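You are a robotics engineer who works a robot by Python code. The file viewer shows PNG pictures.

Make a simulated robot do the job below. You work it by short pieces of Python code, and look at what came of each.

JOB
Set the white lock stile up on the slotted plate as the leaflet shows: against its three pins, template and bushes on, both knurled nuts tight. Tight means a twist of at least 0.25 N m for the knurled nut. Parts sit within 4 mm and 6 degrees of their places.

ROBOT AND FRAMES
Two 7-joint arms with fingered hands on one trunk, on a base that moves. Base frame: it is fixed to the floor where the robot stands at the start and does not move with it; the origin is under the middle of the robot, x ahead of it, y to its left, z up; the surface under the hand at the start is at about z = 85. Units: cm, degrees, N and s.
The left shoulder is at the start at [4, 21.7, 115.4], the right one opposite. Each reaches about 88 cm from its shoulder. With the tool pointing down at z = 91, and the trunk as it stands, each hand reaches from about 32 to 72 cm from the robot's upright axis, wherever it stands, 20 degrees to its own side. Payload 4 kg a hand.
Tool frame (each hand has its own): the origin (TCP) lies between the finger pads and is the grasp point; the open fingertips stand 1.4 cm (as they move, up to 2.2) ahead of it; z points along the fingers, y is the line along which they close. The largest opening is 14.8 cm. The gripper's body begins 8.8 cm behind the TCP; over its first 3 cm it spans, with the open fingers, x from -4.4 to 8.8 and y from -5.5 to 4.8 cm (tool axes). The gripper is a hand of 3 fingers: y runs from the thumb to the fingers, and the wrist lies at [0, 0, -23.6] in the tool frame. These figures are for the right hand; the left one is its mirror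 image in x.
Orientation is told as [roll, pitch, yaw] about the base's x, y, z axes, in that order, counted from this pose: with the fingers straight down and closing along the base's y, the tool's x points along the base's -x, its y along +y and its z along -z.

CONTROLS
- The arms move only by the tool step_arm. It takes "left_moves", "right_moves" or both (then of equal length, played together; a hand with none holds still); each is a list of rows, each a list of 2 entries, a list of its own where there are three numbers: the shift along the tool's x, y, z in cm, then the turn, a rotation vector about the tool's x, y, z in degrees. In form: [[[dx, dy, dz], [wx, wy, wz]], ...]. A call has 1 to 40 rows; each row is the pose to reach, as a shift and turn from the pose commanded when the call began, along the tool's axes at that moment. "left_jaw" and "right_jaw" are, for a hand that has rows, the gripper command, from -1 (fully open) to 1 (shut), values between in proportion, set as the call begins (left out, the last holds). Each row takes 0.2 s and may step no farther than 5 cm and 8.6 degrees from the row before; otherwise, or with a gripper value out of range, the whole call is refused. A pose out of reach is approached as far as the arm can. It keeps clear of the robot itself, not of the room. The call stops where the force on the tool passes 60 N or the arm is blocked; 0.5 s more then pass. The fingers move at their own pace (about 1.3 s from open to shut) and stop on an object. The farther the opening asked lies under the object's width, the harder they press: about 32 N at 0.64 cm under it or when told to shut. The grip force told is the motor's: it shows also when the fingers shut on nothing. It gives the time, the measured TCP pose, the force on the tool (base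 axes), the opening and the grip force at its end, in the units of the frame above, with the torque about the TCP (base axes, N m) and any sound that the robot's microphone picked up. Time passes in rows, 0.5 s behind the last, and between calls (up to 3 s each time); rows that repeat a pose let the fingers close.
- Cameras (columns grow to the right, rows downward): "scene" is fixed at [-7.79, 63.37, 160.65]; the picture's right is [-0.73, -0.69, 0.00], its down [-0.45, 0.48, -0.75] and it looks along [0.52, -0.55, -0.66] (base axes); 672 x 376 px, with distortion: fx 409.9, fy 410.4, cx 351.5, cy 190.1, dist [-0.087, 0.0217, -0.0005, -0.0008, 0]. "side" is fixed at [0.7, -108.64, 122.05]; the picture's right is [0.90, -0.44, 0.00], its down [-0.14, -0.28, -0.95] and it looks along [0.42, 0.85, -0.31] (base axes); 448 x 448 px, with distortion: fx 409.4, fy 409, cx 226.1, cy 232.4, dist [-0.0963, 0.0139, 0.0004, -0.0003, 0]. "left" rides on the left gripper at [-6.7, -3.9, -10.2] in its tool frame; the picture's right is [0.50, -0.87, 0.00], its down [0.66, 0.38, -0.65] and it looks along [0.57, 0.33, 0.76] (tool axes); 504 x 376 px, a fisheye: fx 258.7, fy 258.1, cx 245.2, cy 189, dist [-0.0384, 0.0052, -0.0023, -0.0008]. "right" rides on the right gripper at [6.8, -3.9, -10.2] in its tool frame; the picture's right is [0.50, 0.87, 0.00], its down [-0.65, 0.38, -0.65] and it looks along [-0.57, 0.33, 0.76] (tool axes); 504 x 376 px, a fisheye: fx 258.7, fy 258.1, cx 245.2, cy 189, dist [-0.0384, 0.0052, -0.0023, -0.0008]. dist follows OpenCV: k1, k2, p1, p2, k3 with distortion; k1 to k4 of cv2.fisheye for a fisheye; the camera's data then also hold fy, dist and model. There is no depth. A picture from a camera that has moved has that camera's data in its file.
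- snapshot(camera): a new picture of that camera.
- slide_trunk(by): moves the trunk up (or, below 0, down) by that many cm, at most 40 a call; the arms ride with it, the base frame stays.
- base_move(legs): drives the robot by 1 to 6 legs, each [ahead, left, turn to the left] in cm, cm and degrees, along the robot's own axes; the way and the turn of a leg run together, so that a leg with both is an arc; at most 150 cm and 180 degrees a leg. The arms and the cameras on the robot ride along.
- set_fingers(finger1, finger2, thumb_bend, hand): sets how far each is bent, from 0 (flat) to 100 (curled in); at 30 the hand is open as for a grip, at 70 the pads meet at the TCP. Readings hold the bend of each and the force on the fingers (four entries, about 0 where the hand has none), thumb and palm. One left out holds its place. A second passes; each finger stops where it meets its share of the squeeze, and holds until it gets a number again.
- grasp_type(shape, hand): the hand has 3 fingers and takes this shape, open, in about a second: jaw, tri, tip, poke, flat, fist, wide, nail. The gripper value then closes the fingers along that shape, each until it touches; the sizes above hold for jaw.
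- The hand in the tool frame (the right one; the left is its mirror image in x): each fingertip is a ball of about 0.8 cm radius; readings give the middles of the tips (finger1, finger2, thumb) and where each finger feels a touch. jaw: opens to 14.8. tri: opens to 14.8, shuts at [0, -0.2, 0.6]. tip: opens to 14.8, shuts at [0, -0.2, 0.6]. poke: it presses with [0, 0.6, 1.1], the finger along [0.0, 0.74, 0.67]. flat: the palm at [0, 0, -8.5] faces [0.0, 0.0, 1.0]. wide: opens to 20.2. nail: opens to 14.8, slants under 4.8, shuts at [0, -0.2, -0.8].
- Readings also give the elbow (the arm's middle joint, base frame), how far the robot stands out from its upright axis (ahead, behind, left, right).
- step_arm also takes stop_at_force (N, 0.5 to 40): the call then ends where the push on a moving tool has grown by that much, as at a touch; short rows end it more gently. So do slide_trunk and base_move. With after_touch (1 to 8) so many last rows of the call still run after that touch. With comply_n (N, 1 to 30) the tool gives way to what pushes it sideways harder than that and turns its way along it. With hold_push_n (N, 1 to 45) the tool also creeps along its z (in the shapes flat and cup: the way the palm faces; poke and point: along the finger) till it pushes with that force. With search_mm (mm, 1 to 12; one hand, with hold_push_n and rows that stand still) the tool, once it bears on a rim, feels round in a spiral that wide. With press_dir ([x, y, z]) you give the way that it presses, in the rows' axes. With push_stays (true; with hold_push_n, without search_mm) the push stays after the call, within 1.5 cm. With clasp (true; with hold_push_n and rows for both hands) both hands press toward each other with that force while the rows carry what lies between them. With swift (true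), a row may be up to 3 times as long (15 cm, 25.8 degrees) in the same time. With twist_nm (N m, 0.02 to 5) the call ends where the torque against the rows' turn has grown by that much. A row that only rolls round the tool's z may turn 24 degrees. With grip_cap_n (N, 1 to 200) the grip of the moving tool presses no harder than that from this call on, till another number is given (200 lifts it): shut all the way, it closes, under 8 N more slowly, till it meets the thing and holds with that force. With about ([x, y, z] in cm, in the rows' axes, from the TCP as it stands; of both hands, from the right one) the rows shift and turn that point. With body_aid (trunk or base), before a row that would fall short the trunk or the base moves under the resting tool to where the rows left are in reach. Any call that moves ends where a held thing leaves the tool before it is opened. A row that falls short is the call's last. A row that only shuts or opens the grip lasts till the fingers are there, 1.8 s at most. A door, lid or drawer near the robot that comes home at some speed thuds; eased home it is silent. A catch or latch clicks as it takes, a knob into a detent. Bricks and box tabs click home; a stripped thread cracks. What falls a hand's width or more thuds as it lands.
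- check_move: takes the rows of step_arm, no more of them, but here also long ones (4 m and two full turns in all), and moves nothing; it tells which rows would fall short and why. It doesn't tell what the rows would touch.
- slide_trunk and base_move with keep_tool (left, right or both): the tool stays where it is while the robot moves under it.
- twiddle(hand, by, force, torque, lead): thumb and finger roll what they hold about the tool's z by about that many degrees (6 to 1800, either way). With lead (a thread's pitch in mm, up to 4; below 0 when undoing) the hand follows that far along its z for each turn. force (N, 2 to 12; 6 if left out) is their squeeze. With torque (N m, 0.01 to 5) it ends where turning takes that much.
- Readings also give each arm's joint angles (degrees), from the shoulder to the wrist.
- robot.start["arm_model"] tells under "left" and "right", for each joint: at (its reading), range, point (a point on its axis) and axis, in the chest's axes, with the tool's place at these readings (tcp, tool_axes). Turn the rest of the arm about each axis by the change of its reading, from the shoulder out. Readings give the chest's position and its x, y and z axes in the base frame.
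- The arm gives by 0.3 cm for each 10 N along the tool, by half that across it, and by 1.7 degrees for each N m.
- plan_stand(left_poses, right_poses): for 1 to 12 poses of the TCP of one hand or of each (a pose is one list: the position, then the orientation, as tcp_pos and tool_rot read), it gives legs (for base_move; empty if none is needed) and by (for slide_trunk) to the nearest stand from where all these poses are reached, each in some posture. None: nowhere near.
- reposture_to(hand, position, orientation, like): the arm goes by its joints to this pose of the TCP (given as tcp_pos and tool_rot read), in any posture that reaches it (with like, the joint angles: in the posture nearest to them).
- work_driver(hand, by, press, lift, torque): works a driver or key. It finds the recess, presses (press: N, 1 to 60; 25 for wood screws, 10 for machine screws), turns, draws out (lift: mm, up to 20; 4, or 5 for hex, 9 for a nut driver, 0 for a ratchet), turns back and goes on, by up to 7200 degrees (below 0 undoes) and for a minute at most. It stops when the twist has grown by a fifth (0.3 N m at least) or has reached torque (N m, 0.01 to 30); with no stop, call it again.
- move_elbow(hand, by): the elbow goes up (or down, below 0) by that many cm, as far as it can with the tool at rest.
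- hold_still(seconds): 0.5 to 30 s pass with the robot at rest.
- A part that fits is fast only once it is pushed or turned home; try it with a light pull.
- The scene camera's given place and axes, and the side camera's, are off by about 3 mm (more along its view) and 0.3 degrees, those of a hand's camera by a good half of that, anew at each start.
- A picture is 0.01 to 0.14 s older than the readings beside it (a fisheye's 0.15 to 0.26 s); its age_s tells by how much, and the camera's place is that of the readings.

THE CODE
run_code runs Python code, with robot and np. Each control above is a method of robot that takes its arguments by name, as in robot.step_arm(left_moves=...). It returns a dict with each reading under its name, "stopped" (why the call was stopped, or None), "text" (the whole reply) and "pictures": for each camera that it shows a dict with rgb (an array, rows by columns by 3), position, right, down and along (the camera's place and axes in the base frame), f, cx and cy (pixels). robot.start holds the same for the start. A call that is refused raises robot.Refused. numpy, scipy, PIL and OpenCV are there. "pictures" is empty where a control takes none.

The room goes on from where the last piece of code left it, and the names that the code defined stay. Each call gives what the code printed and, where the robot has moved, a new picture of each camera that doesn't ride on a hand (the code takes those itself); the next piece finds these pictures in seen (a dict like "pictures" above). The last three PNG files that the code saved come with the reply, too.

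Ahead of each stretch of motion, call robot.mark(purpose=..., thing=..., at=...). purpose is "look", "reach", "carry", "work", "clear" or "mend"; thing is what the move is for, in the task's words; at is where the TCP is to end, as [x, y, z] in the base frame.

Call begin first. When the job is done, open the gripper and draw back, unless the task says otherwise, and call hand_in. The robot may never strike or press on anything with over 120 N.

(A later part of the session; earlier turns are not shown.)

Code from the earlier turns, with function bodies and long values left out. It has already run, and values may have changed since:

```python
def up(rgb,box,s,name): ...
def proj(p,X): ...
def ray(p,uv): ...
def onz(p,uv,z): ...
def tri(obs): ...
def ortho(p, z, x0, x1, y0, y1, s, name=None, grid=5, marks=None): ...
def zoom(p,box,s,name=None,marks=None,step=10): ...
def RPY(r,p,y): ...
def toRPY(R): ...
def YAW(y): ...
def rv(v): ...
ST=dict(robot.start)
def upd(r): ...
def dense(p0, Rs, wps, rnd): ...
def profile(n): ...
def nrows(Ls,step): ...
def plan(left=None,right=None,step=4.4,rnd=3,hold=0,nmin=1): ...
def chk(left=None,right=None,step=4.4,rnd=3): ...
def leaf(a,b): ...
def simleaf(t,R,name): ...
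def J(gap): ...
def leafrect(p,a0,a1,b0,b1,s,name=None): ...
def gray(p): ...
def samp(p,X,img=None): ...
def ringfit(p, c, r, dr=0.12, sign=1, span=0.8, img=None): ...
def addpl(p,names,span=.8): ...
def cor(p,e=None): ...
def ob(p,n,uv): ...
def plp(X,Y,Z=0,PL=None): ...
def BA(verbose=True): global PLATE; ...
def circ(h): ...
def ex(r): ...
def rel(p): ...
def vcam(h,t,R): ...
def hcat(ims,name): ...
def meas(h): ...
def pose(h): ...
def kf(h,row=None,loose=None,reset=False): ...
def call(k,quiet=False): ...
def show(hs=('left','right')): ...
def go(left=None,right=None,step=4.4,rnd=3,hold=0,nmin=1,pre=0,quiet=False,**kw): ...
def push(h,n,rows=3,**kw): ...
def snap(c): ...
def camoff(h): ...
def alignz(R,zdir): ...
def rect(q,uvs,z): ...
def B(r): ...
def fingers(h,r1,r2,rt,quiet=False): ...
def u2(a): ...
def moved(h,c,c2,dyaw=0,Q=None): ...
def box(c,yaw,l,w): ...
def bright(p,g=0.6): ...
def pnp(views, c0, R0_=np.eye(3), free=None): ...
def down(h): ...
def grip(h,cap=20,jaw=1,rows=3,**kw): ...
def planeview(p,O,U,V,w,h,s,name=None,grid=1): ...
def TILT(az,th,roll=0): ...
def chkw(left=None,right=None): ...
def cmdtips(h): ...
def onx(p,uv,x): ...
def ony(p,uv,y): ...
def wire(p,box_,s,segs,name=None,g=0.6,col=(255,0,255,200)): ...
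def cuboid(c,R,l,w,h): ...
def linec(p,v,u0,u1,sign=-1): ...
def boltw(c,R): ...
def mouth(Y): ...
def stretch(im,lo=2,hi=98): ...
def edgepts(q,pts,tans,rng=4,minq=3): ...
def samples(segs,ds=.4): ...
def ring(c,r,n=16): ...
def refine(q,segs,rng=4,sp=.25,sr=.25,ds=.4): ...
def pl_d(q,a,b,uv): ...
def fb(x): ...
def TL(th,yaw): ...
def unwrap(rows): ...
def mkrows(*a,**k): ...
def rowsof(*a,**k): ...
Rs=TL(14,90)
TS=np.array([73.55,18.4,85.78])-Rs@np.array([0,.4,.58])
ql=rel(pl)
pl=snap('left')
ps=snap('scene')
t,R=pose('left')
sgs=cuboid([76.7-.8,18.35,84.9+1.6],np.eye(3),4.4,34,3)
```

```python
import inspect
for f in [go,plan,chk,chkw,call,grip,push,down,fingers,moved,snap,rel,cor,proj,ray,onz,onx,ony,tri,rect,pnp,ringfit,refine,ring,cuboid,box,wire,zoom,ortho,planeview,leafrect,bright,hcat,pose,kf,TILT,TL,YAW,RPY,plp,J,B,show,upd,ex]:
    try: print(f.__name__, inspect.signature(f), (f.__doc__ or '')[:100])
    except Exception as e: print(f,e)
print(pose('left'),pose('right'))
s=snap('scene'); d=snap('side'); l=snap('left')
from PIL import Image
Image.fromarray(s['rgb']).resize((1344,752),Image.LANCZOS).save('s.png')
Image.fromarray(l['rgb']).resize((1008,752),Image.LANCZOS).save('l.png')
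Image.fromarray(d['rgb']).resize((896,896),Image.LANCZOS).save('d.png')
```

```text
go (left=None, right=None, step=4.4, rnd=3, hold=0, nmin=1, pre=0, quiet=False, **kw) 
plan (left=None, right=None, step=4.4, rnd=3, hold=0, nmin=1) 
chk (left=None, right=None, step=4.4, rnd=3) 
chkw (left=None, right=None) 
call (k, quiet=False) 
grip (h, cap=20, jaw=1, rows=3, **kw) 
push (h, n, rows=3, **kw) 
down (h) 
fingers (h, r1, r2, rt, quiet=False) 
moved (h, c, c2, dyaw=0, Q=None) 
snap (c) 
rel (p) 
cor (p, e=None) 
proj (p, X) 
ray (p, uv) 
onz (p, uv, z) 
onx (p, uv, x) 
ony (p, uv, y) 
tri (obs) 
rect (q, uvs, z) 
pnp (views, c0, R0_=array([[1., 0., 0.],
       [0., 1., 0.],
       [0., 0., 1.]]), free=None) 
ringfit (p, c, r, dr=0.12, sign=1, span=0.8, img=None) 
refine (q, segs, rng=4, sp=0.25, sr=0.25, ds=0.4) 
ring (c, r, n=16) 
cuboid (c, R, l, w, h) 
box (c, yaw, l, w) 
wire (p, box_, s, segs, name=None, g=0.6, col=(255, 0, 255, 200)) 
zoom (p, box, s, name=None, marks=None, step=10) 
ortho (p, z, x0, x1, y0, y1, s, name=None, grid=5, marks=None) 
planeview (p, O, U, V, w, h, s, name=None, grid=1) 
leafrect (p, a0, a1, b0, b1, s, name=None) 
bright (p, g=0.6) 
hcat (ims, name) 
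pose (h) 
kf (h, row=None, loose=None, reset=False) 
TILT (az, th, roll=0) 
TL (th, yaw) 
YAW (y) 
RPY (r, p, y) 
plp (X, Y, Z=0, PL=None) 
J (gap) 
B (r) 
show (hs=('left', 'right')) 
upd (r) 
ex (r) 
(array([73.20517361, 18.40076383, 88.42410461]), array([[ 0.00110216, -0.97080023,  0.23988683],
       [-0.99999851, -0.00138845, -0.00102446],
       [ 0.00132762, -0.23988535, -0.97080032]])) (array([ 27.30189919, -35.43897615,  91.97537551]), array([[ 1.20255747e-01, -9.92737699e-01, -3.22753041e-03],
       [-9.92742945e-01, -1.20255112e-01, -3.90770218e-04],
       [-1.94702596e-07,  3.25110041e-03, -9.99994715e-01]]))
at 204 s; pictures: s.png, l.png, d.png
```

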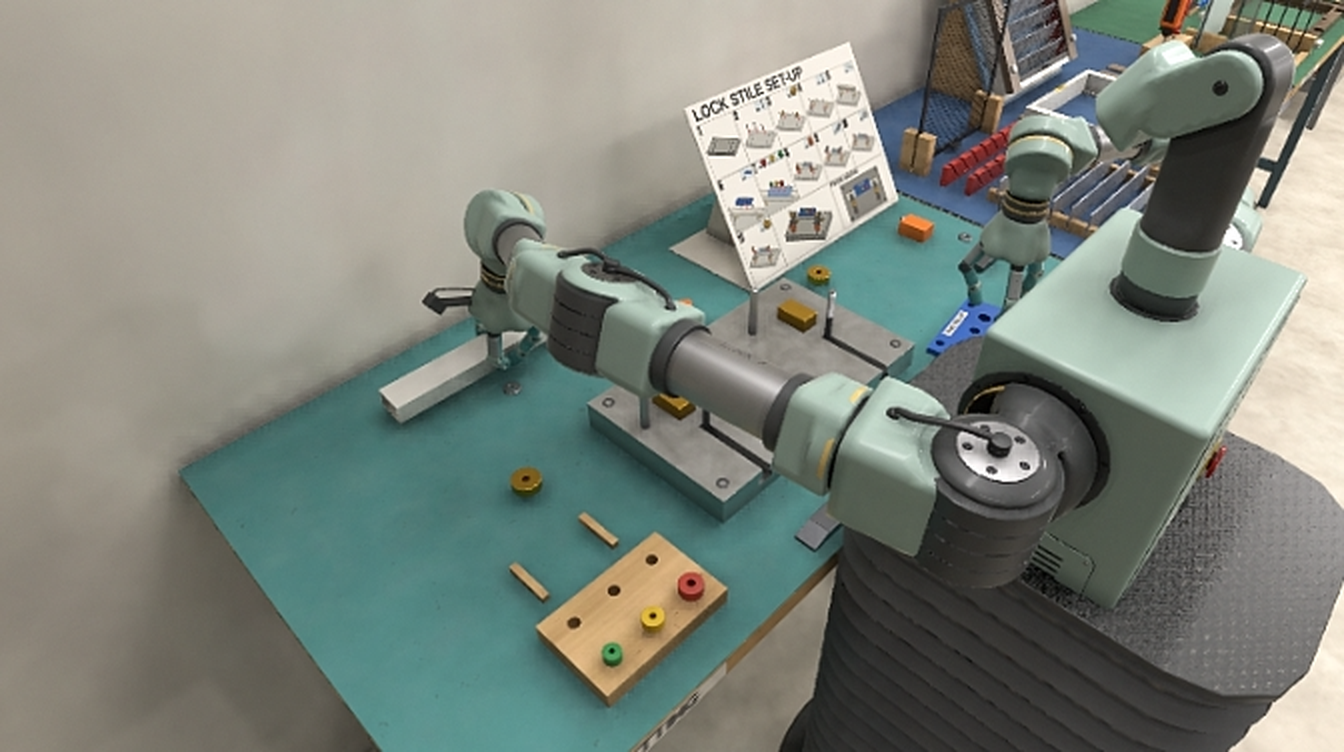

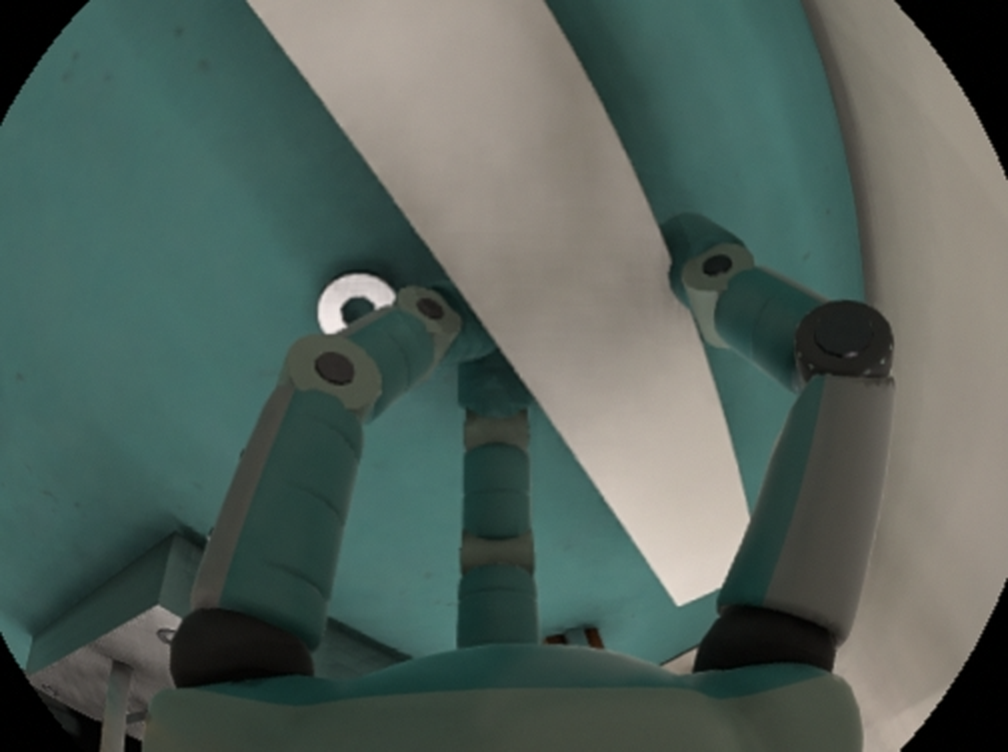

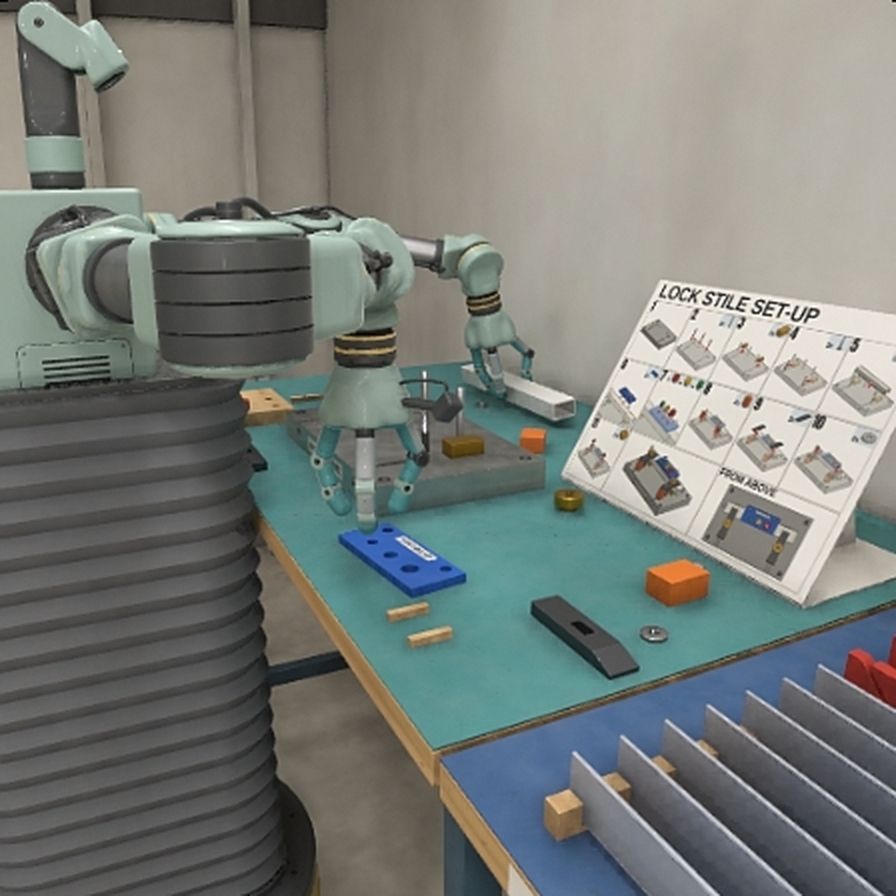

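```python
robot.mark(purpose='carry',thing='white lock stile',at=[45.6,-2.46,92.7])
p,R=pose('left')
path=[([72.0,17.6,95.0],R),([63,11.0,100.8],R),([46,-2.4,100.8],R),([44.4,-3.4,99.8],R)]
print(chk(left=path))
r=go(left=path,rnd=4,step=3.6)
l=snap('left'); s=snap('scene'); d=snap('side')
Image.fromarray(l['rgb']).resize((1008,752),Image.LANCZOS).save('l.png')
p,R=pose('left'); print(p,toRPY(R))
```

```text
every row is in reach
left fingertips at the last pose, as now bent (base frame): [[44.3, -2.8, 99.1], [44.3, -3.8, 99.1], [49.4, -3.3, 100.6]]
{'stopped': None, 'text': 'every row is in reach\nleft fingertips at the last pose, as now bent (base frame): [[44.3, -2.8, 99.1], [44.3, -3.8, 99.1], [49.4, -3.3, 100.6]]', 'every row is in reach': '', 'left fingertips at the last pose, as now bent (base frame)': [[44.3, -2.8, 99.1], [44.3, -3.8, 99.1], [49.4, -3.3, 100.6]], 'pictures': {}}
   left_touch [None, None, [-0.02, -4.67, 0.49]]
left est [ 44.44  -3.36 100.03] [-13.8   0.1  90.1] pos [44.48, -3.33, 99.98] F [0.3, 0.2, -5.3] T [0.0, 0.06, -0.03] gap 3.83 grip 23.9
   tips [[-0.42, 0.27, 0.67], [0.52, 0.3, 0.59], [0.03, -5.08, 0.52]] ff [0.0, 0.0, 0.0, 0.1, 21.5, 0.0] q [113.8, 8.5, -103.2, 108.7, -111.0, 90.2, 71.8] elb [37.62, 24.48, 129.54]
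[ 44.43743511  -3.35501521 100.02629987] [-13.81415797   0.09575722  90.09345891]
at 208 s; pictures: scene, side, l.png
```

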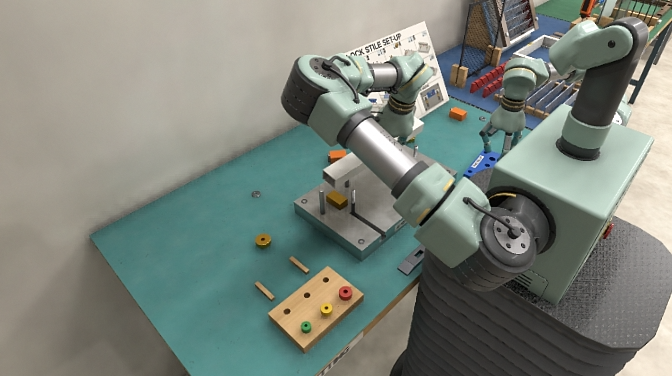

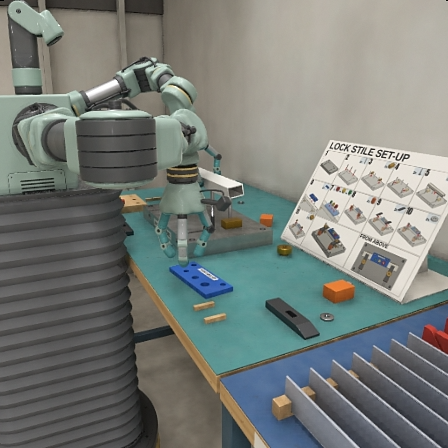

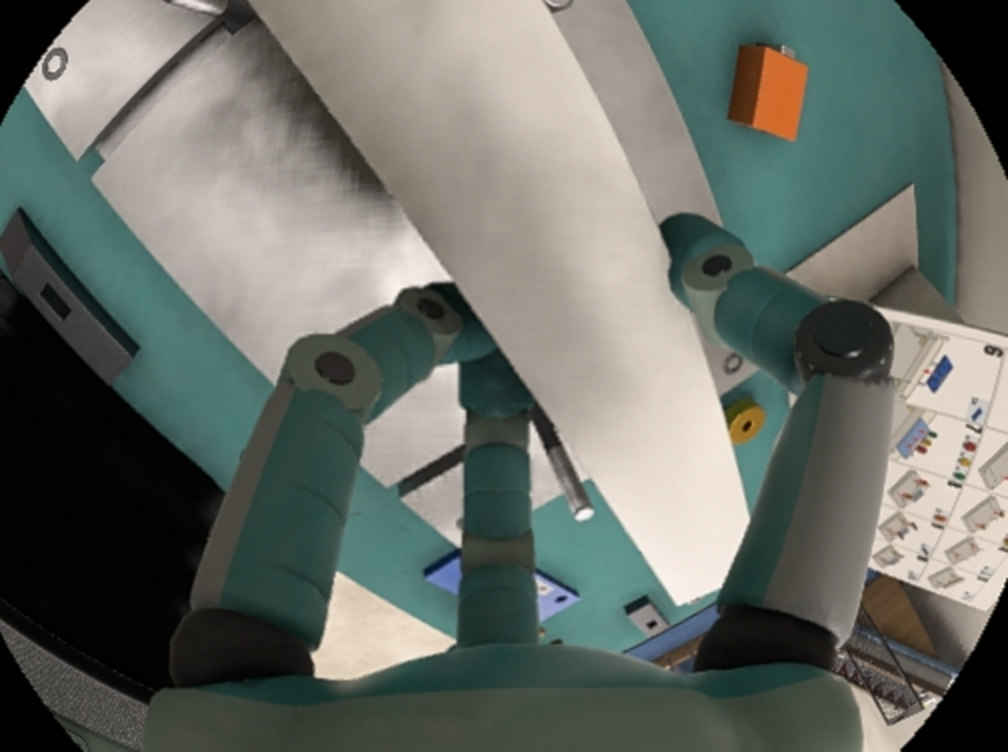

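```python
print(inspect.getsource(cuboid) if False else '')
p,R=pose('left')
cs=np.array([p[0]+2.6,p[1]-0.05,p[2]-1.9])
sg=cuboid(cs,np.eye(3),4.4,34,3); print(len(sg), sg[0])
a=wire(cor(s),(300,110,440,230),7,sg,'a.png')
b=wire(cor(d),(180,150,280,240),9,sg,'b.png')
c=wire(rel(l),(0,0,504,376),2,sg,'c.png')
```

```text
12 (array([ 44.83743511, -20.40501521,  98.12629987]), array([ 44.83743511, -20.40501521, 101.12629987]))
at 208 s; pictures: a.png, b.png, c.png
```

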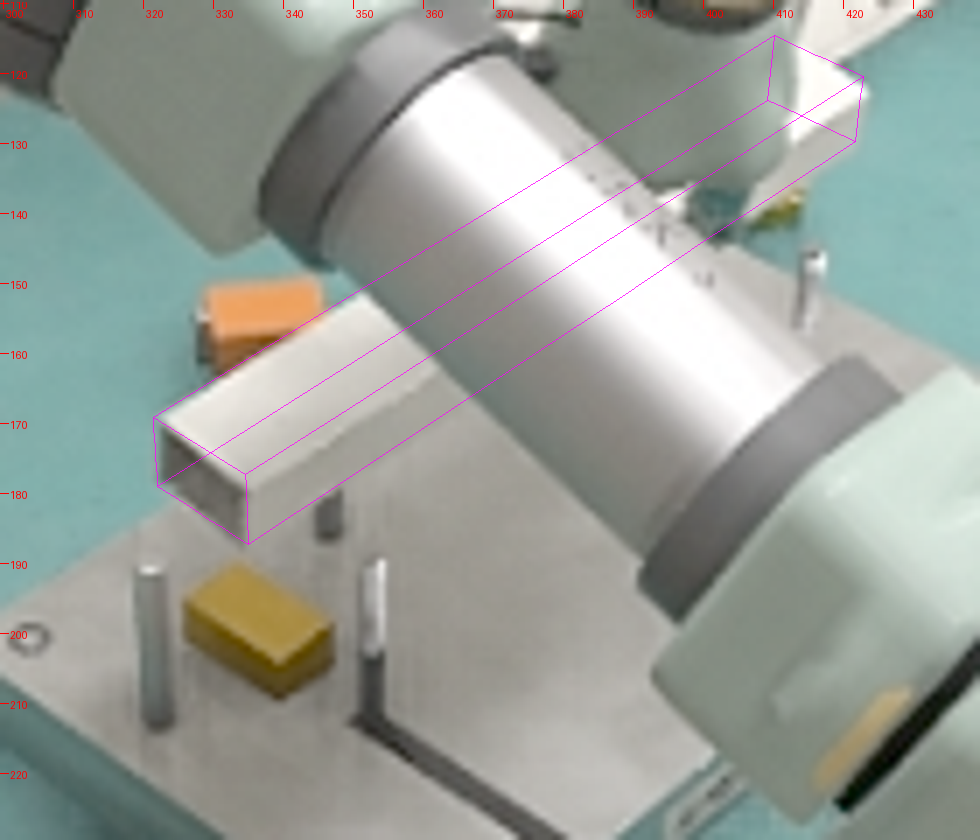

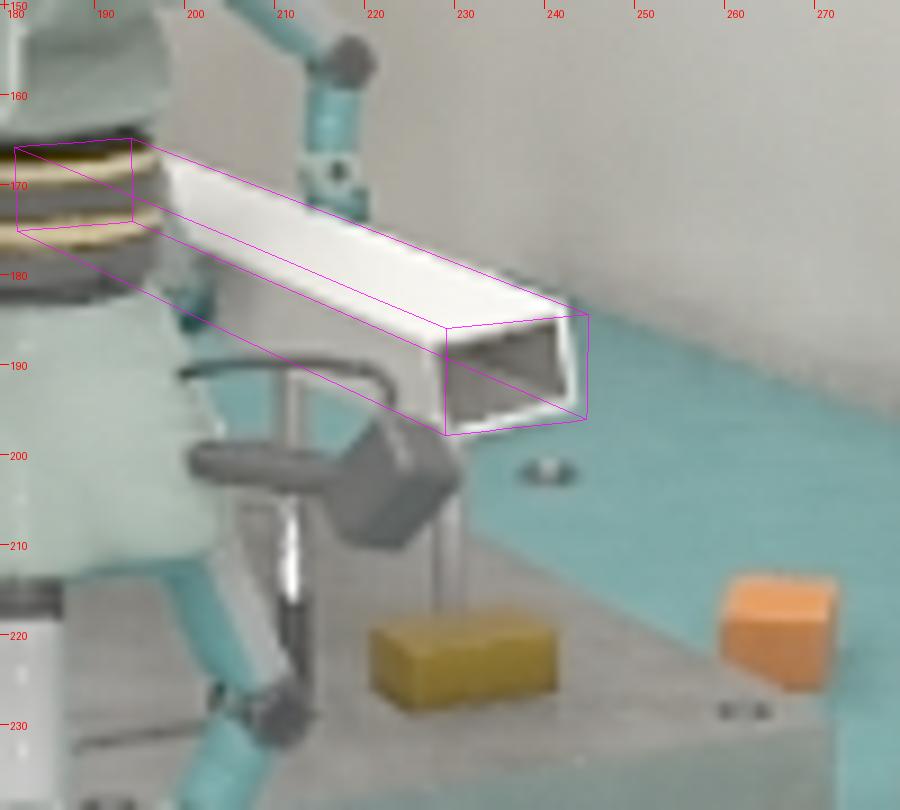

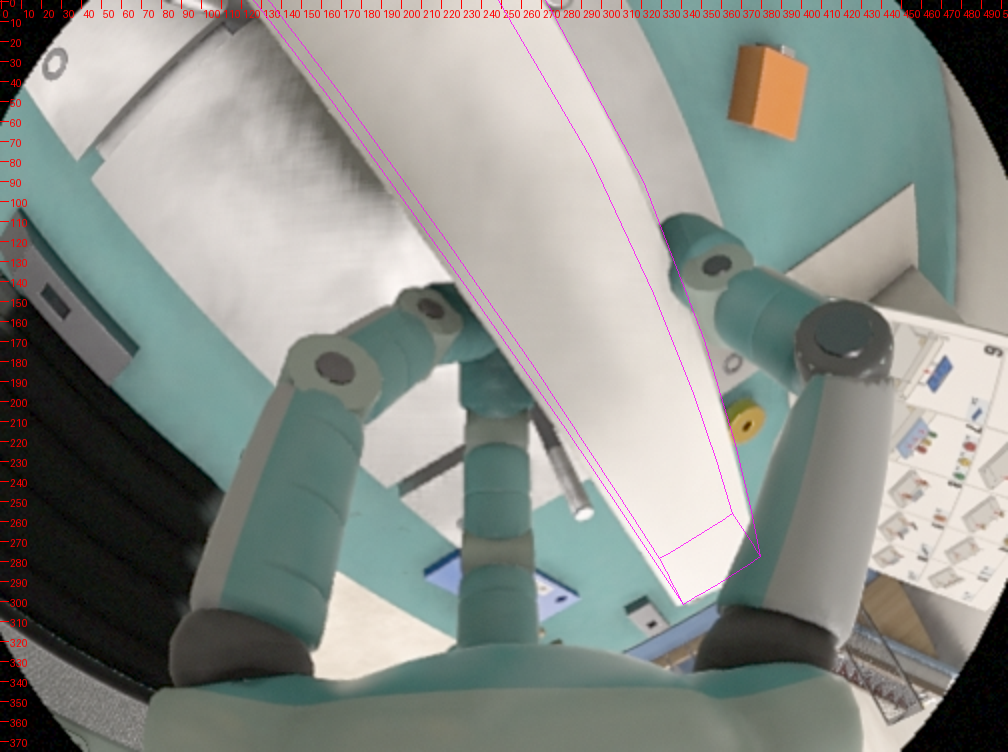

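```python
p,R=pose('left')
c0=np.array([46.85,-3.4,99.6])
Q=rv([0,6,0])
def sti(c): 
    return (np.array(c)+Q@(p-c0), Q@R)
r=go(left=[sti([47.1,-3.3,96.5]),sti([47.4,-3.1,93.1])],step=2.2,rnd=1,quiet=True)
r=go(left=[sti([47.5,-3.05,91.9])],step=0.3,stop_at_force=3)
print(r['stopped'])
l=snap('left'); s=snap('scene'); d=snap('side')
p1,R1=pose('left'); cs=p1+(R1@R.T)@(c0-p); print(cs)
sg=cuboid(cs-[0,0,1.5],np.eye(3),4.4,34,3)
a=wire(cor(s),(300,130,440,230),7,sg,'a.png')
b=wire(cor(d),(180,170,280,250),9,sg,'b.png')
c=wire(rel(l),(0,0,504,376),2,sg,'c.png')
```

```text
STOPPED stopped in row 6 (left hand): the force on the tool changed by as much as was asked; the commanded pose now li
   left_touch [None, None, [0.0, -4.73, 0.36]]
left est [45.09 -3.03 92.95] [-7.9  0.1 90. ] pos [45.07, -3.02, 92.95] F [-0.3, 0.3, -2.4] T [0.0, 0.1, -0.02] gap 3.81 grip 23.8
   tips [[-0.42, 0.27, 0.67], [0.52, 0.3, 0.59], [0.03, -5.08, 0.52]] ff [0.0, 0.1, 0.0, 0.1, 22.5, 0.1] q [105.4, 8.2, -106.7, 104.5, -112.1, 86.6, 69.7] elb [39.39, 24.08, 124.03]
stopped in row 6 (left hand): the force on the tool changed by as much as was asked; the commanded pose now lies on the row's line, as far along as the tool got
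[47.44334038 -3.07858854 92.27820465]
at 211 s; pictures: scene, side, a.png, b.png, c.png
```

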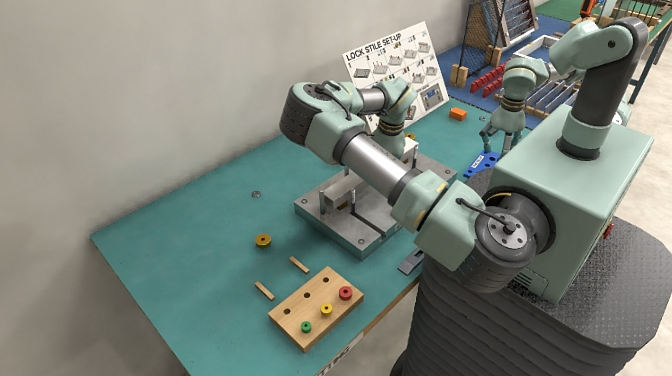

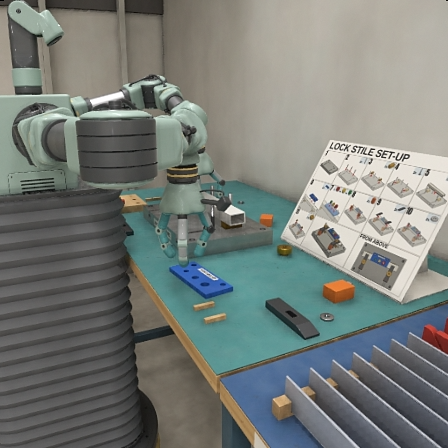

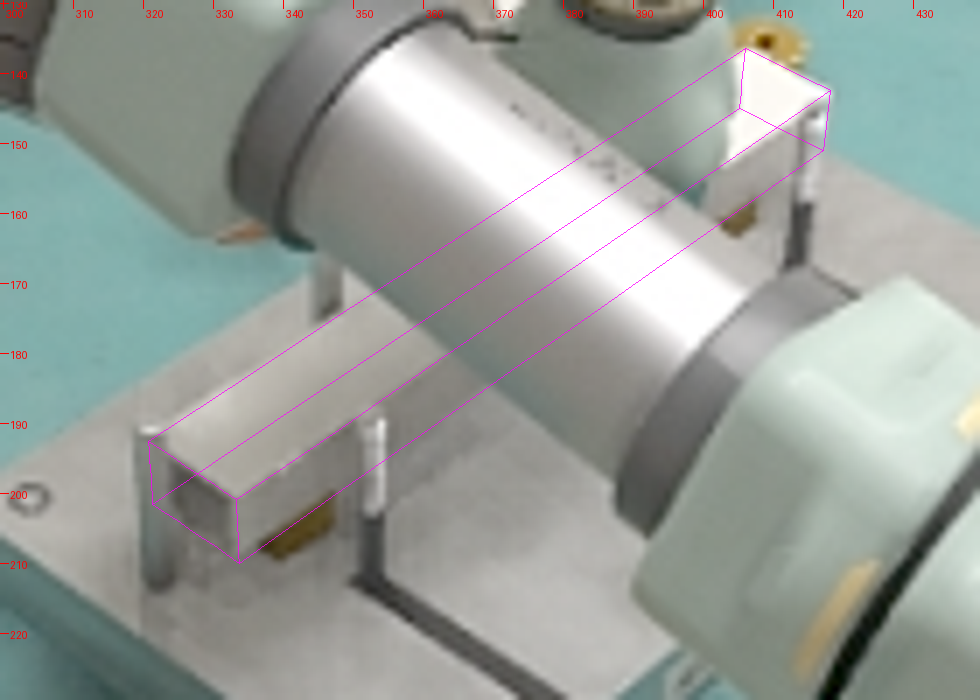

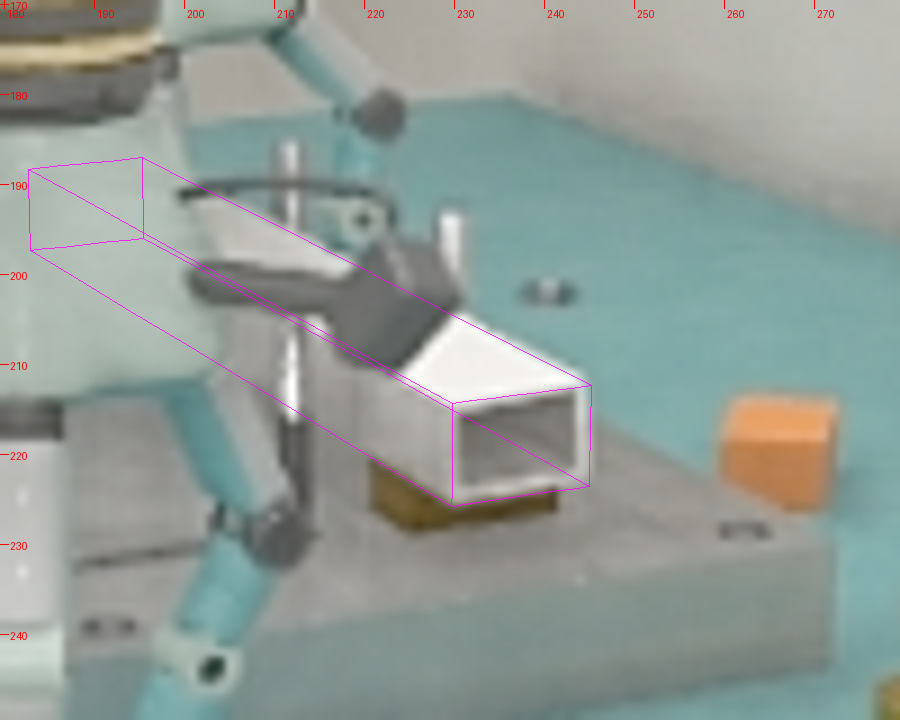

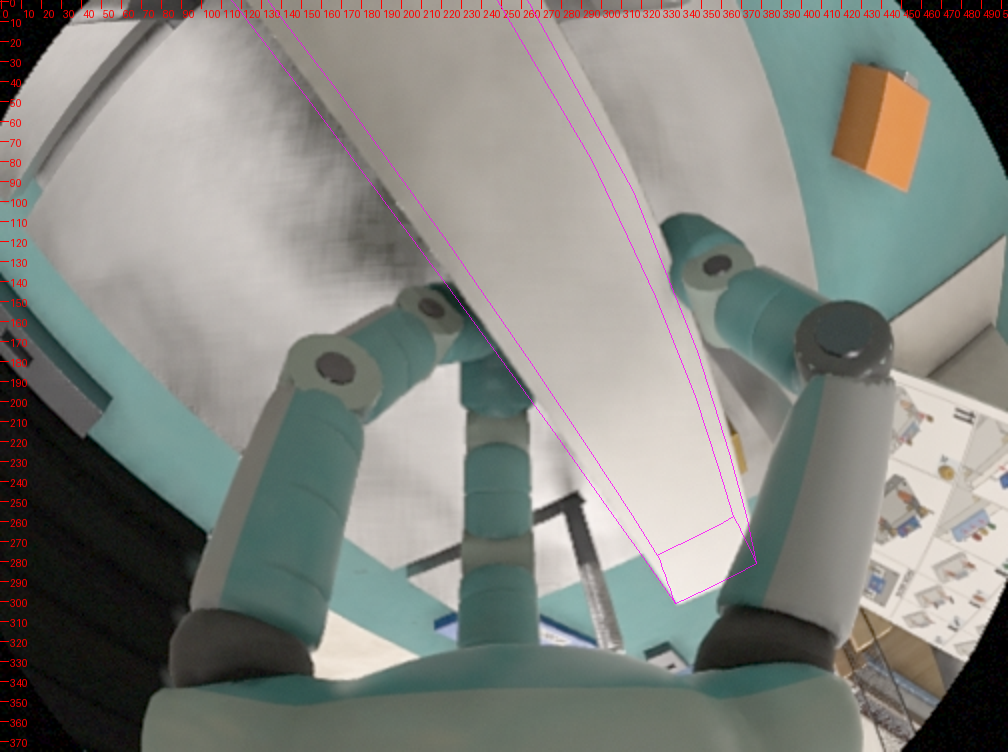

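```python
robot.mark(purpose='work',thing='white lock stile',at=[45.8,-2.4,92.95])
p,R=pose('left')
r=go(left=[(p+[1.05,0.3,0.0],R)],step=0.2,stop_at_force=4.5)
p,R=pose('left')
r=go(left=[(p+[0.0,0.65,0.0],R)],step=0.12,stop_at_force=4.5)
l=snap('left'); s=snap('scene'); d=snap('side')
sg=cuboid(np.array([48.13,-2.46,90.85]),np.eye(3),4.4,34,3)
a=wire(cor(s),(300,130,440,230),7,sg,'a.png')
b=wire(cor(d),(180,170,280,250),9,sg,'b.png')
c=wire(rel(l),(0,0,504,376),2,sg,'c.png')
```

```text
left_touch [None, None, [0.05, -4.75, 0.4]]
left est [46.09 -2.76 93.02] [-7.9  0.  90. ] pos [45.98, -2.81, 93.08] F [-2.8, -0.8, -2.0] T [-0.03, 0.13, 0.03] gap 3.77 grip 24.2
   tips [[-0.42, 0.27, 0.67], [0.52, 0.3, 0.59], [0.04, -5.0, 0.48]] ff [0.1, 0.1, 0.0, 0.0, 20.9, 0.0] q [105.2, 8.5, -107.0, 102.8, -111.6, 86.5, 67.6] elb [39.59, 23.93, 124.16]
   left_touch [None, None, [0.02, -4.6, 0.38]]
left est [46.1  -2.13 92.99] [-7.9  0.1 90. ] pos [46.08, -2.24, 92.94] F [-3.0, -3.0, 0.3] T [-0.02, 0.09, -0.02] gap 3.77 grip 23.4
   tips [[-0.42, 0.27, 0.67], [0.52, 0.3, 0.59], [0.04, -5.0, 0.48]] ff [0.1, 0.0, 0.0, 0.0, 21.9, 0.1] q [105.3, 9.5, -107.1, 103.5, -111.7, 86.2, 67.5] elb [39.22, 24.72, 124.07]
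at 215 s; pictures: scene, side, a.png, b.png, c.png
```

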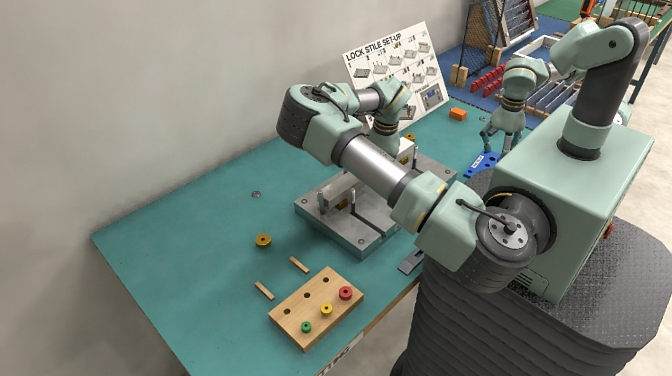

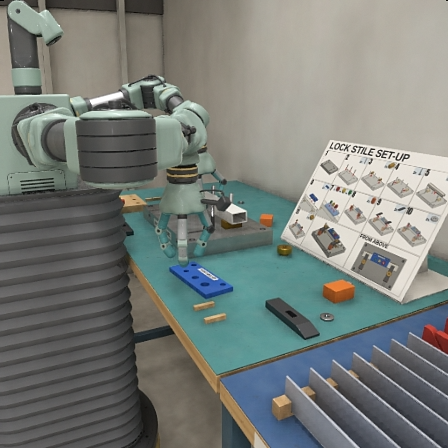

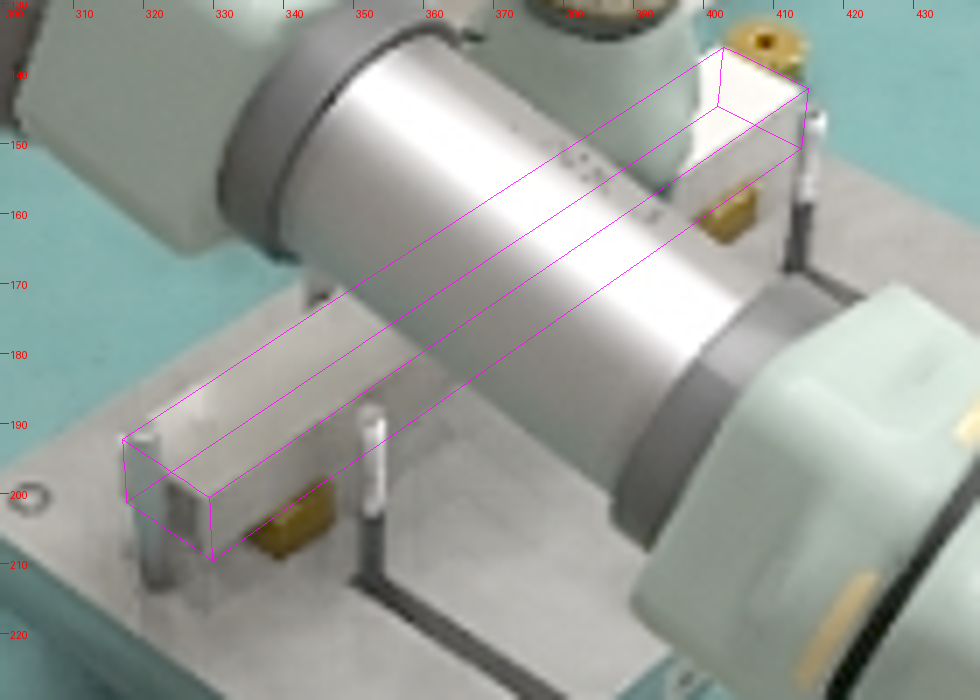

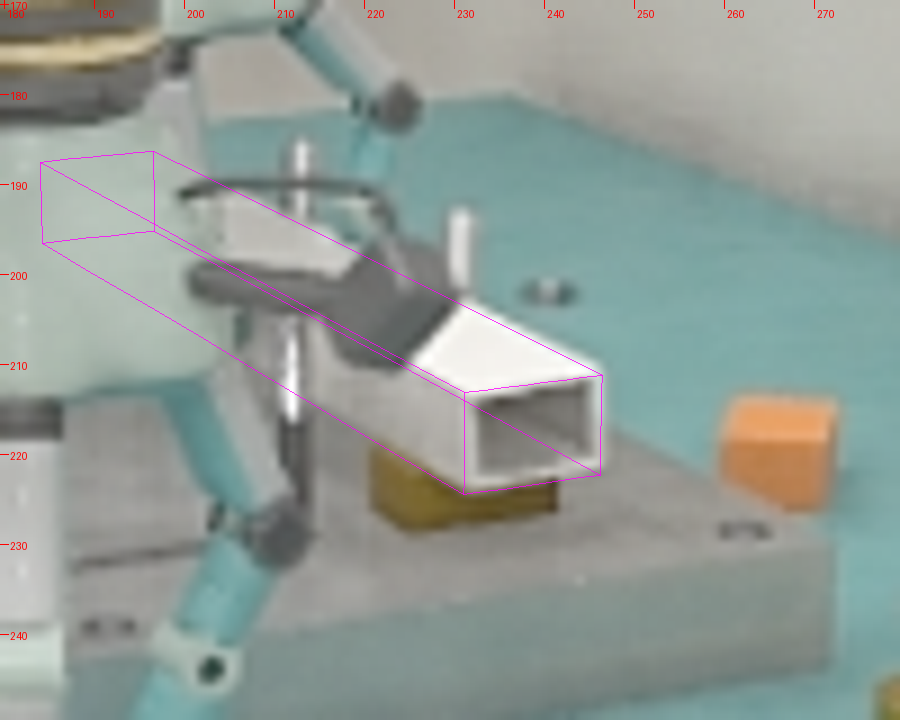

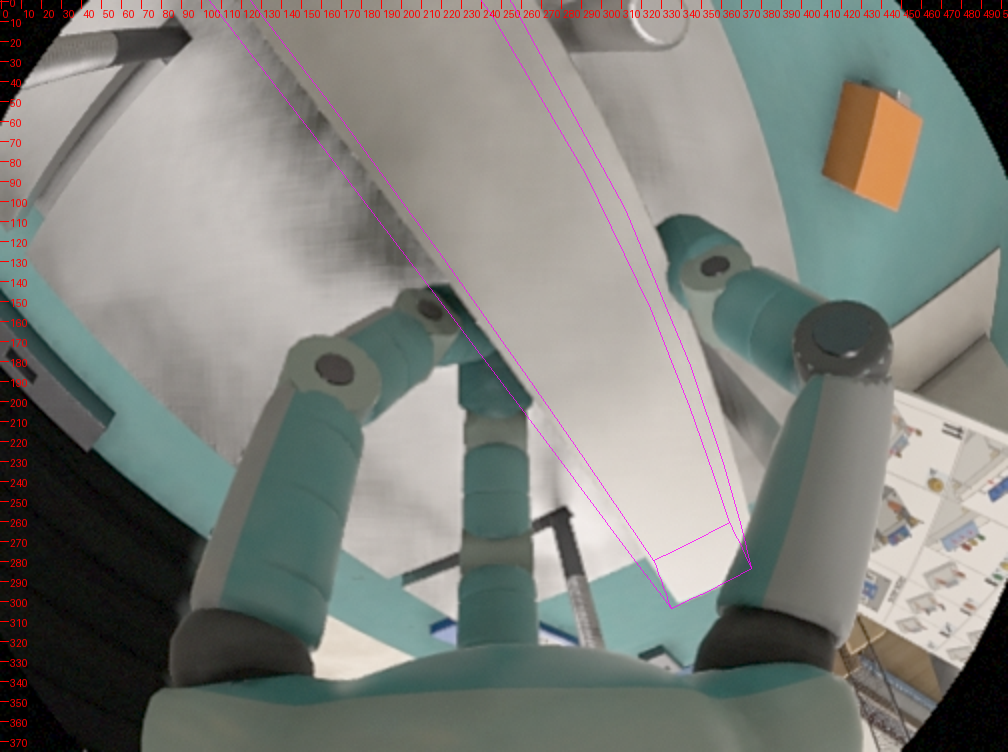

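```python
rr=snap('right'); q=rel(rr)
Image.fromarray(rr['rgb']).resize((1008,752),Image.LANCZOS).save('r.png')
o=ortho(q,85.9,24,37,-46,-24,45,'o.png',grid=2)
print(pose('right')[0], ST['right'].keys() if isinstance(ST.get('right'),dict) else ST.keys())
```

```text
[ 27.30189919 -35.43897615  91.97537551] dict_keys(['stopped', 'text', 't', 'left_tcp_pos', 'left_tool_rot', 'left_ft_force', 'left_wrist_torque', 'left_finger_gap', 'left_grip_force', 'left_shape', 'left_bend', 'left_finger forces', 'left_fingertips', 'left_joint angles', 'left_elbow', 'right_tcp_pos', 'right_tool_rot', 'right_ft_force', 'right_wrist_torque', 'right_finger_gap', 'right_grip_force', 'right_shape', 'right_bend', 'right_finger forces', 'right_fingertips', 'right_joint angles', 'right_elbow', 'trunk travel left (down, up)', 'robot x, y, heading', 'stands out', 'chest position', 'chest axes', 'pictures', 'arm_model', "left joints allow a turn about the tool's z of", "right joints allow a turn about the tool's z of", 'left_mean force', 'left_touch', 'right_mean force', 'stopped in row 9 (left hand)', 'stopped in row 2 (left hand)', 'stopped in row 8 (left hand)', 'right_touch', 'stopped in row 6 (right hand)', 'stopped in row 4 (right hand)', 'the right tool went since the first touch', 'stopped in row 8 (right hand)', 'left hand out of reach, approached as far as the arm can', 'stopped in row 4 (left hand)', 'stopped in row 18 (left hand)', 'stopped in row 10 (right hand)', 'stopped in row 6 (left hand)'])
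at 215 s; pictures: r.png, o.png
```

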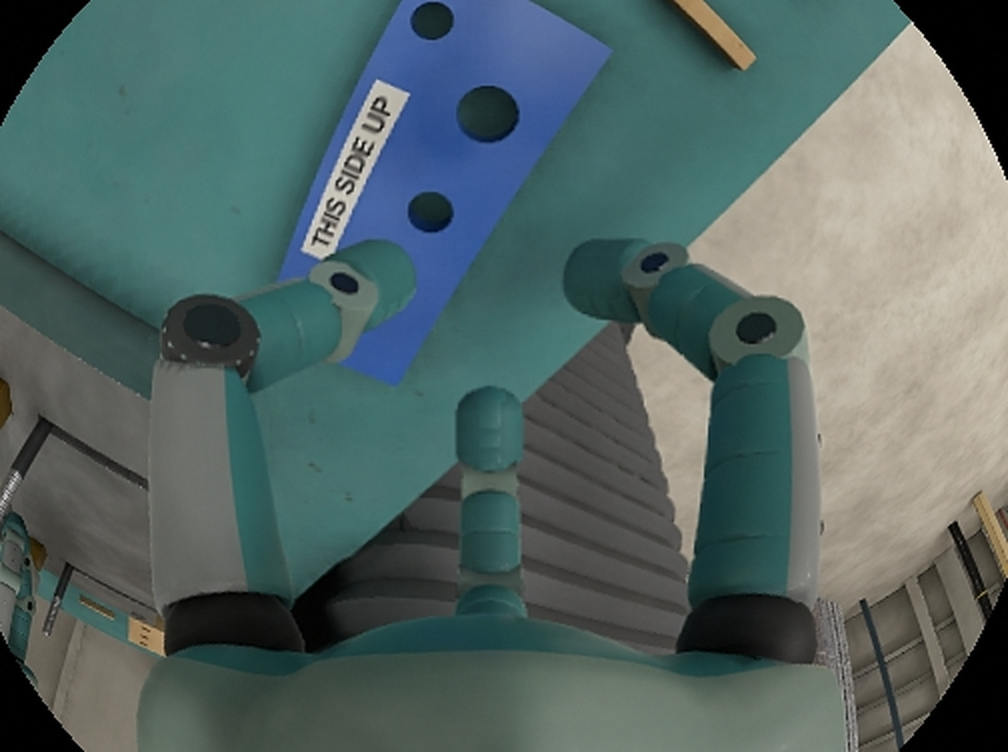

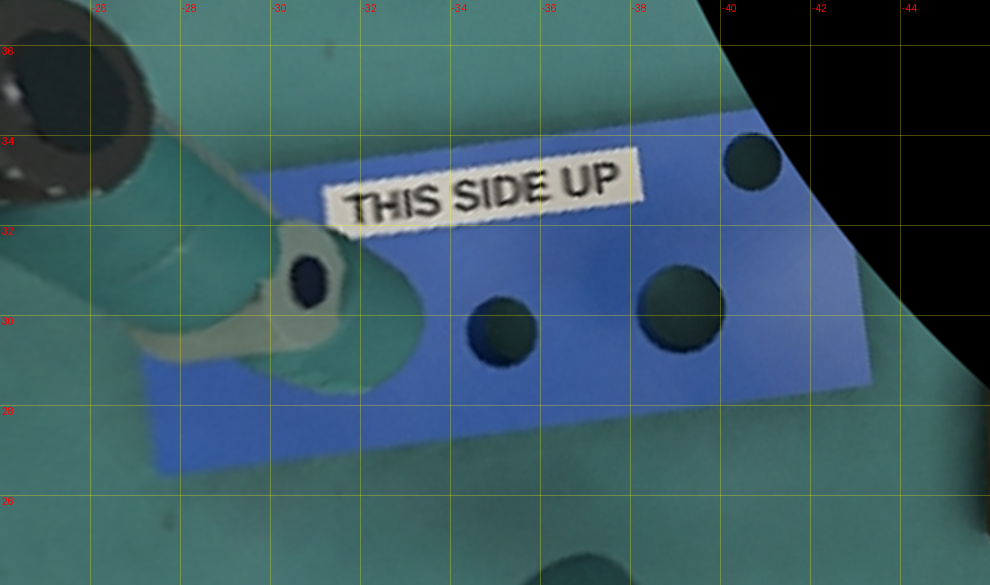

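```python
for z in (85.65,85.85):
    for c,r0 in [((33.37,-40.7),0.65),((29.6,-35.15),0.8),((30.1,-39.1),1.0)]:
        try: print(z,ringfit(q,np.array([c[0],c[1],z]),r0,sign=1))
        except Exception as e: print(e)
zoom(q,(190,0,290,130),8,'a.png')
zoom(cor(d),(160,255,245,305),11,'b.png')
print([ (r_,round(B(r_),1)) for r_ in (0.5,2,4,5,6,7,8)],[(g,round(J(g),2)) for g in (3,4.5,8,10,11,12)])
```

```text
85.65 (array([ 33.4187644, -40.7107566,  85.65     ]), array([215.66630368,   9.85331932]), np.float64(0.8349256147019594))
85.65 (array([ 29.57635844, -35.04962369,  85.65      ]), array([214.65163467, 105.86381109]), np.float64(0.8072753234353973))
85.65 (array([ 30.08278494, -39.10322537,  85.65      ]), array([243.62420665,  56.77420744]), np.float64(0.7488768390935908))
85.85 (array([ 33.40725648, -40.73120614,  85.85      ]), array([215.67817485,   9.73051275]), np.float64(0.835680921161209))
85.85 (array([ 29.60053654, -35.12767439,  85.85      ]), array([214.69996025, 105.93278647]), np.float64(0.8058960734518098))
85.85 (array([ 30.10745916, -39.13062901,  85.85      ]), array([243.56712051,  56.82440189]), np.float64(0.748119471604329))
[(0.5, 71.6), (2, 63.5), (4, 52.7), (5, 47.3), (6, 41.9), (7, 36.5), (8, 31.1)] [(3, 0.59), (4.5, 0.39), (8, -0.08), (10, -0.35), (11, -0.49), (12, -0.62)]
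at 215 s; pictures: a.png, b.png
```

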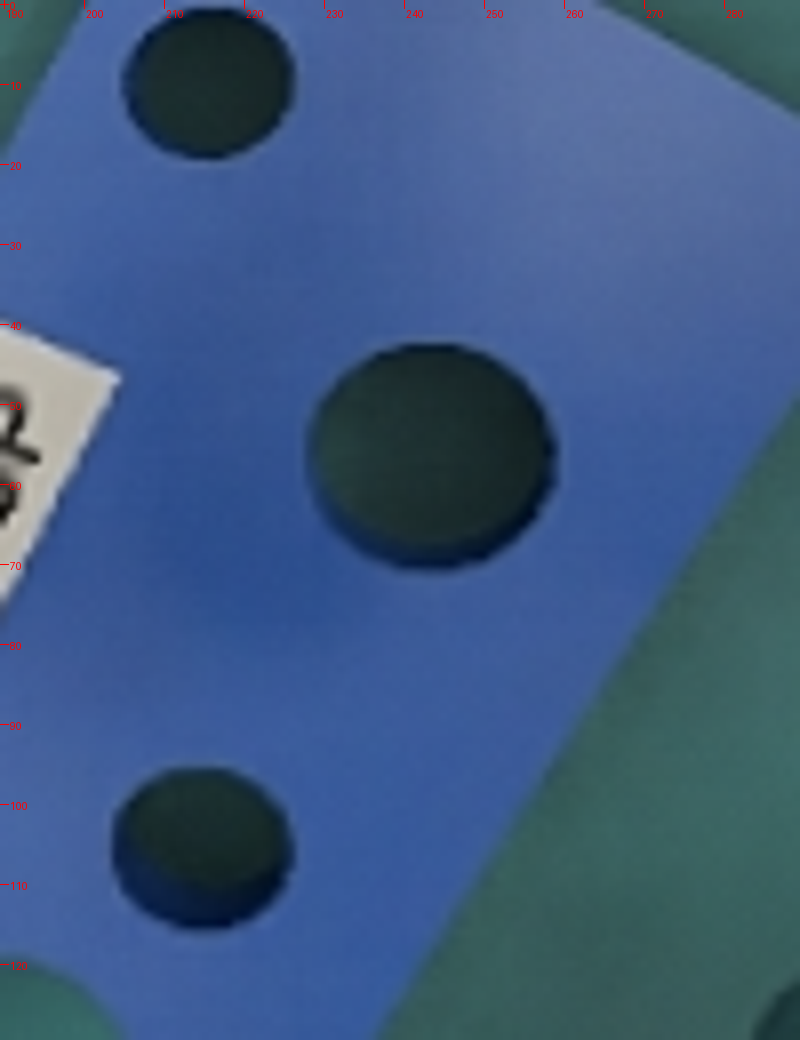

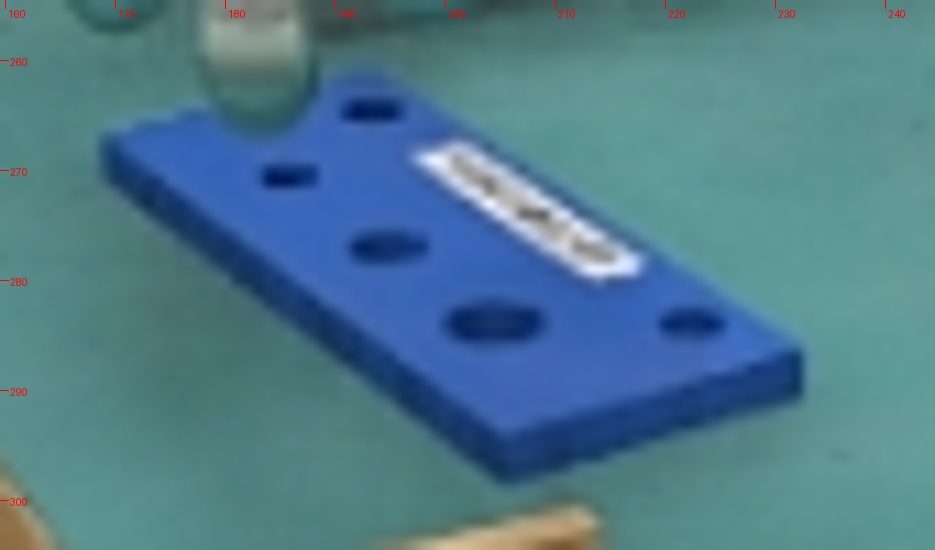

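```python
p,R=pose('left')
robot.mark(purpose='clear',thing='white lock stile',at=[44.5,-1.5,100.5])
TM=np.array([29.61,-35.17,86.0]); tv=np.array([0.992,0.1257,0]); tu=np.array([-0.1257,0.992,0])
gT=TM-0.45*tv
Lp=[(p+[-0.2,0,6.5],R),([38,14,101],TL(3,90)),([27.9,33.5,98.5],YAW(90)),([27.9,33.5,94.0],YAW(90))]
print(chk(left=Lp,right=[([gT[0],gT[1],87.3],YAW(97.2))])['text'] if False else '')
c=chk(left=Lp,right=[([gT[0],gT[1],87.3],YAW(97.2))])
k=plan(left=Lp,right=[([gT[0],gT[1],87.3],YAW(97.2))]); print(type(k), {a:len(b) for a,b in k.items()} if isinstance(k,dict) else len(k))
print(np.round([x[0] for x in k['right_moves']],2) if isinstance(k,dict) else '')
```

```text
every row is in reach
left fingertips at the last pose, as now bent (base frame): [[27.6, 34.1, 93.1], [27.6, 33.1, 93.1], [32.9, 33.6, 93.3]]
right fingertips at the last pose, as now bent (base frame): [[28.1, -37.9, 86.7], [27.4, -32.7, 86.7], [32.2, -34.8, 86.8]]
<class 'dict'> {'left_moves': 14, 'right_moves': 14}
[[ 0.   -0.08  0.19]
 [ 0.   -0.23  0.56]
 [ 0.   -0.38  0.93]
 [ 0.   -0.53  1.3 ]
 [ 0.   -0.68  1.67]
 [ 0.01 -0.83  2.05]
 [ 0.01 -0.98  2.42]
 [ 0.01 -1.13  2.79]
 [ 0.01 -1.28  3.16]
 [ 0.01 -1.43  3.53]
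 [ 0.01 -1.58  3.91]
 [ 0.01 -1.73  4.28]
 [ 0.01 -1.84  4.54]
 [ 0.01 -1.89  4.67]]
at 215 s; pictures: scene, side
```

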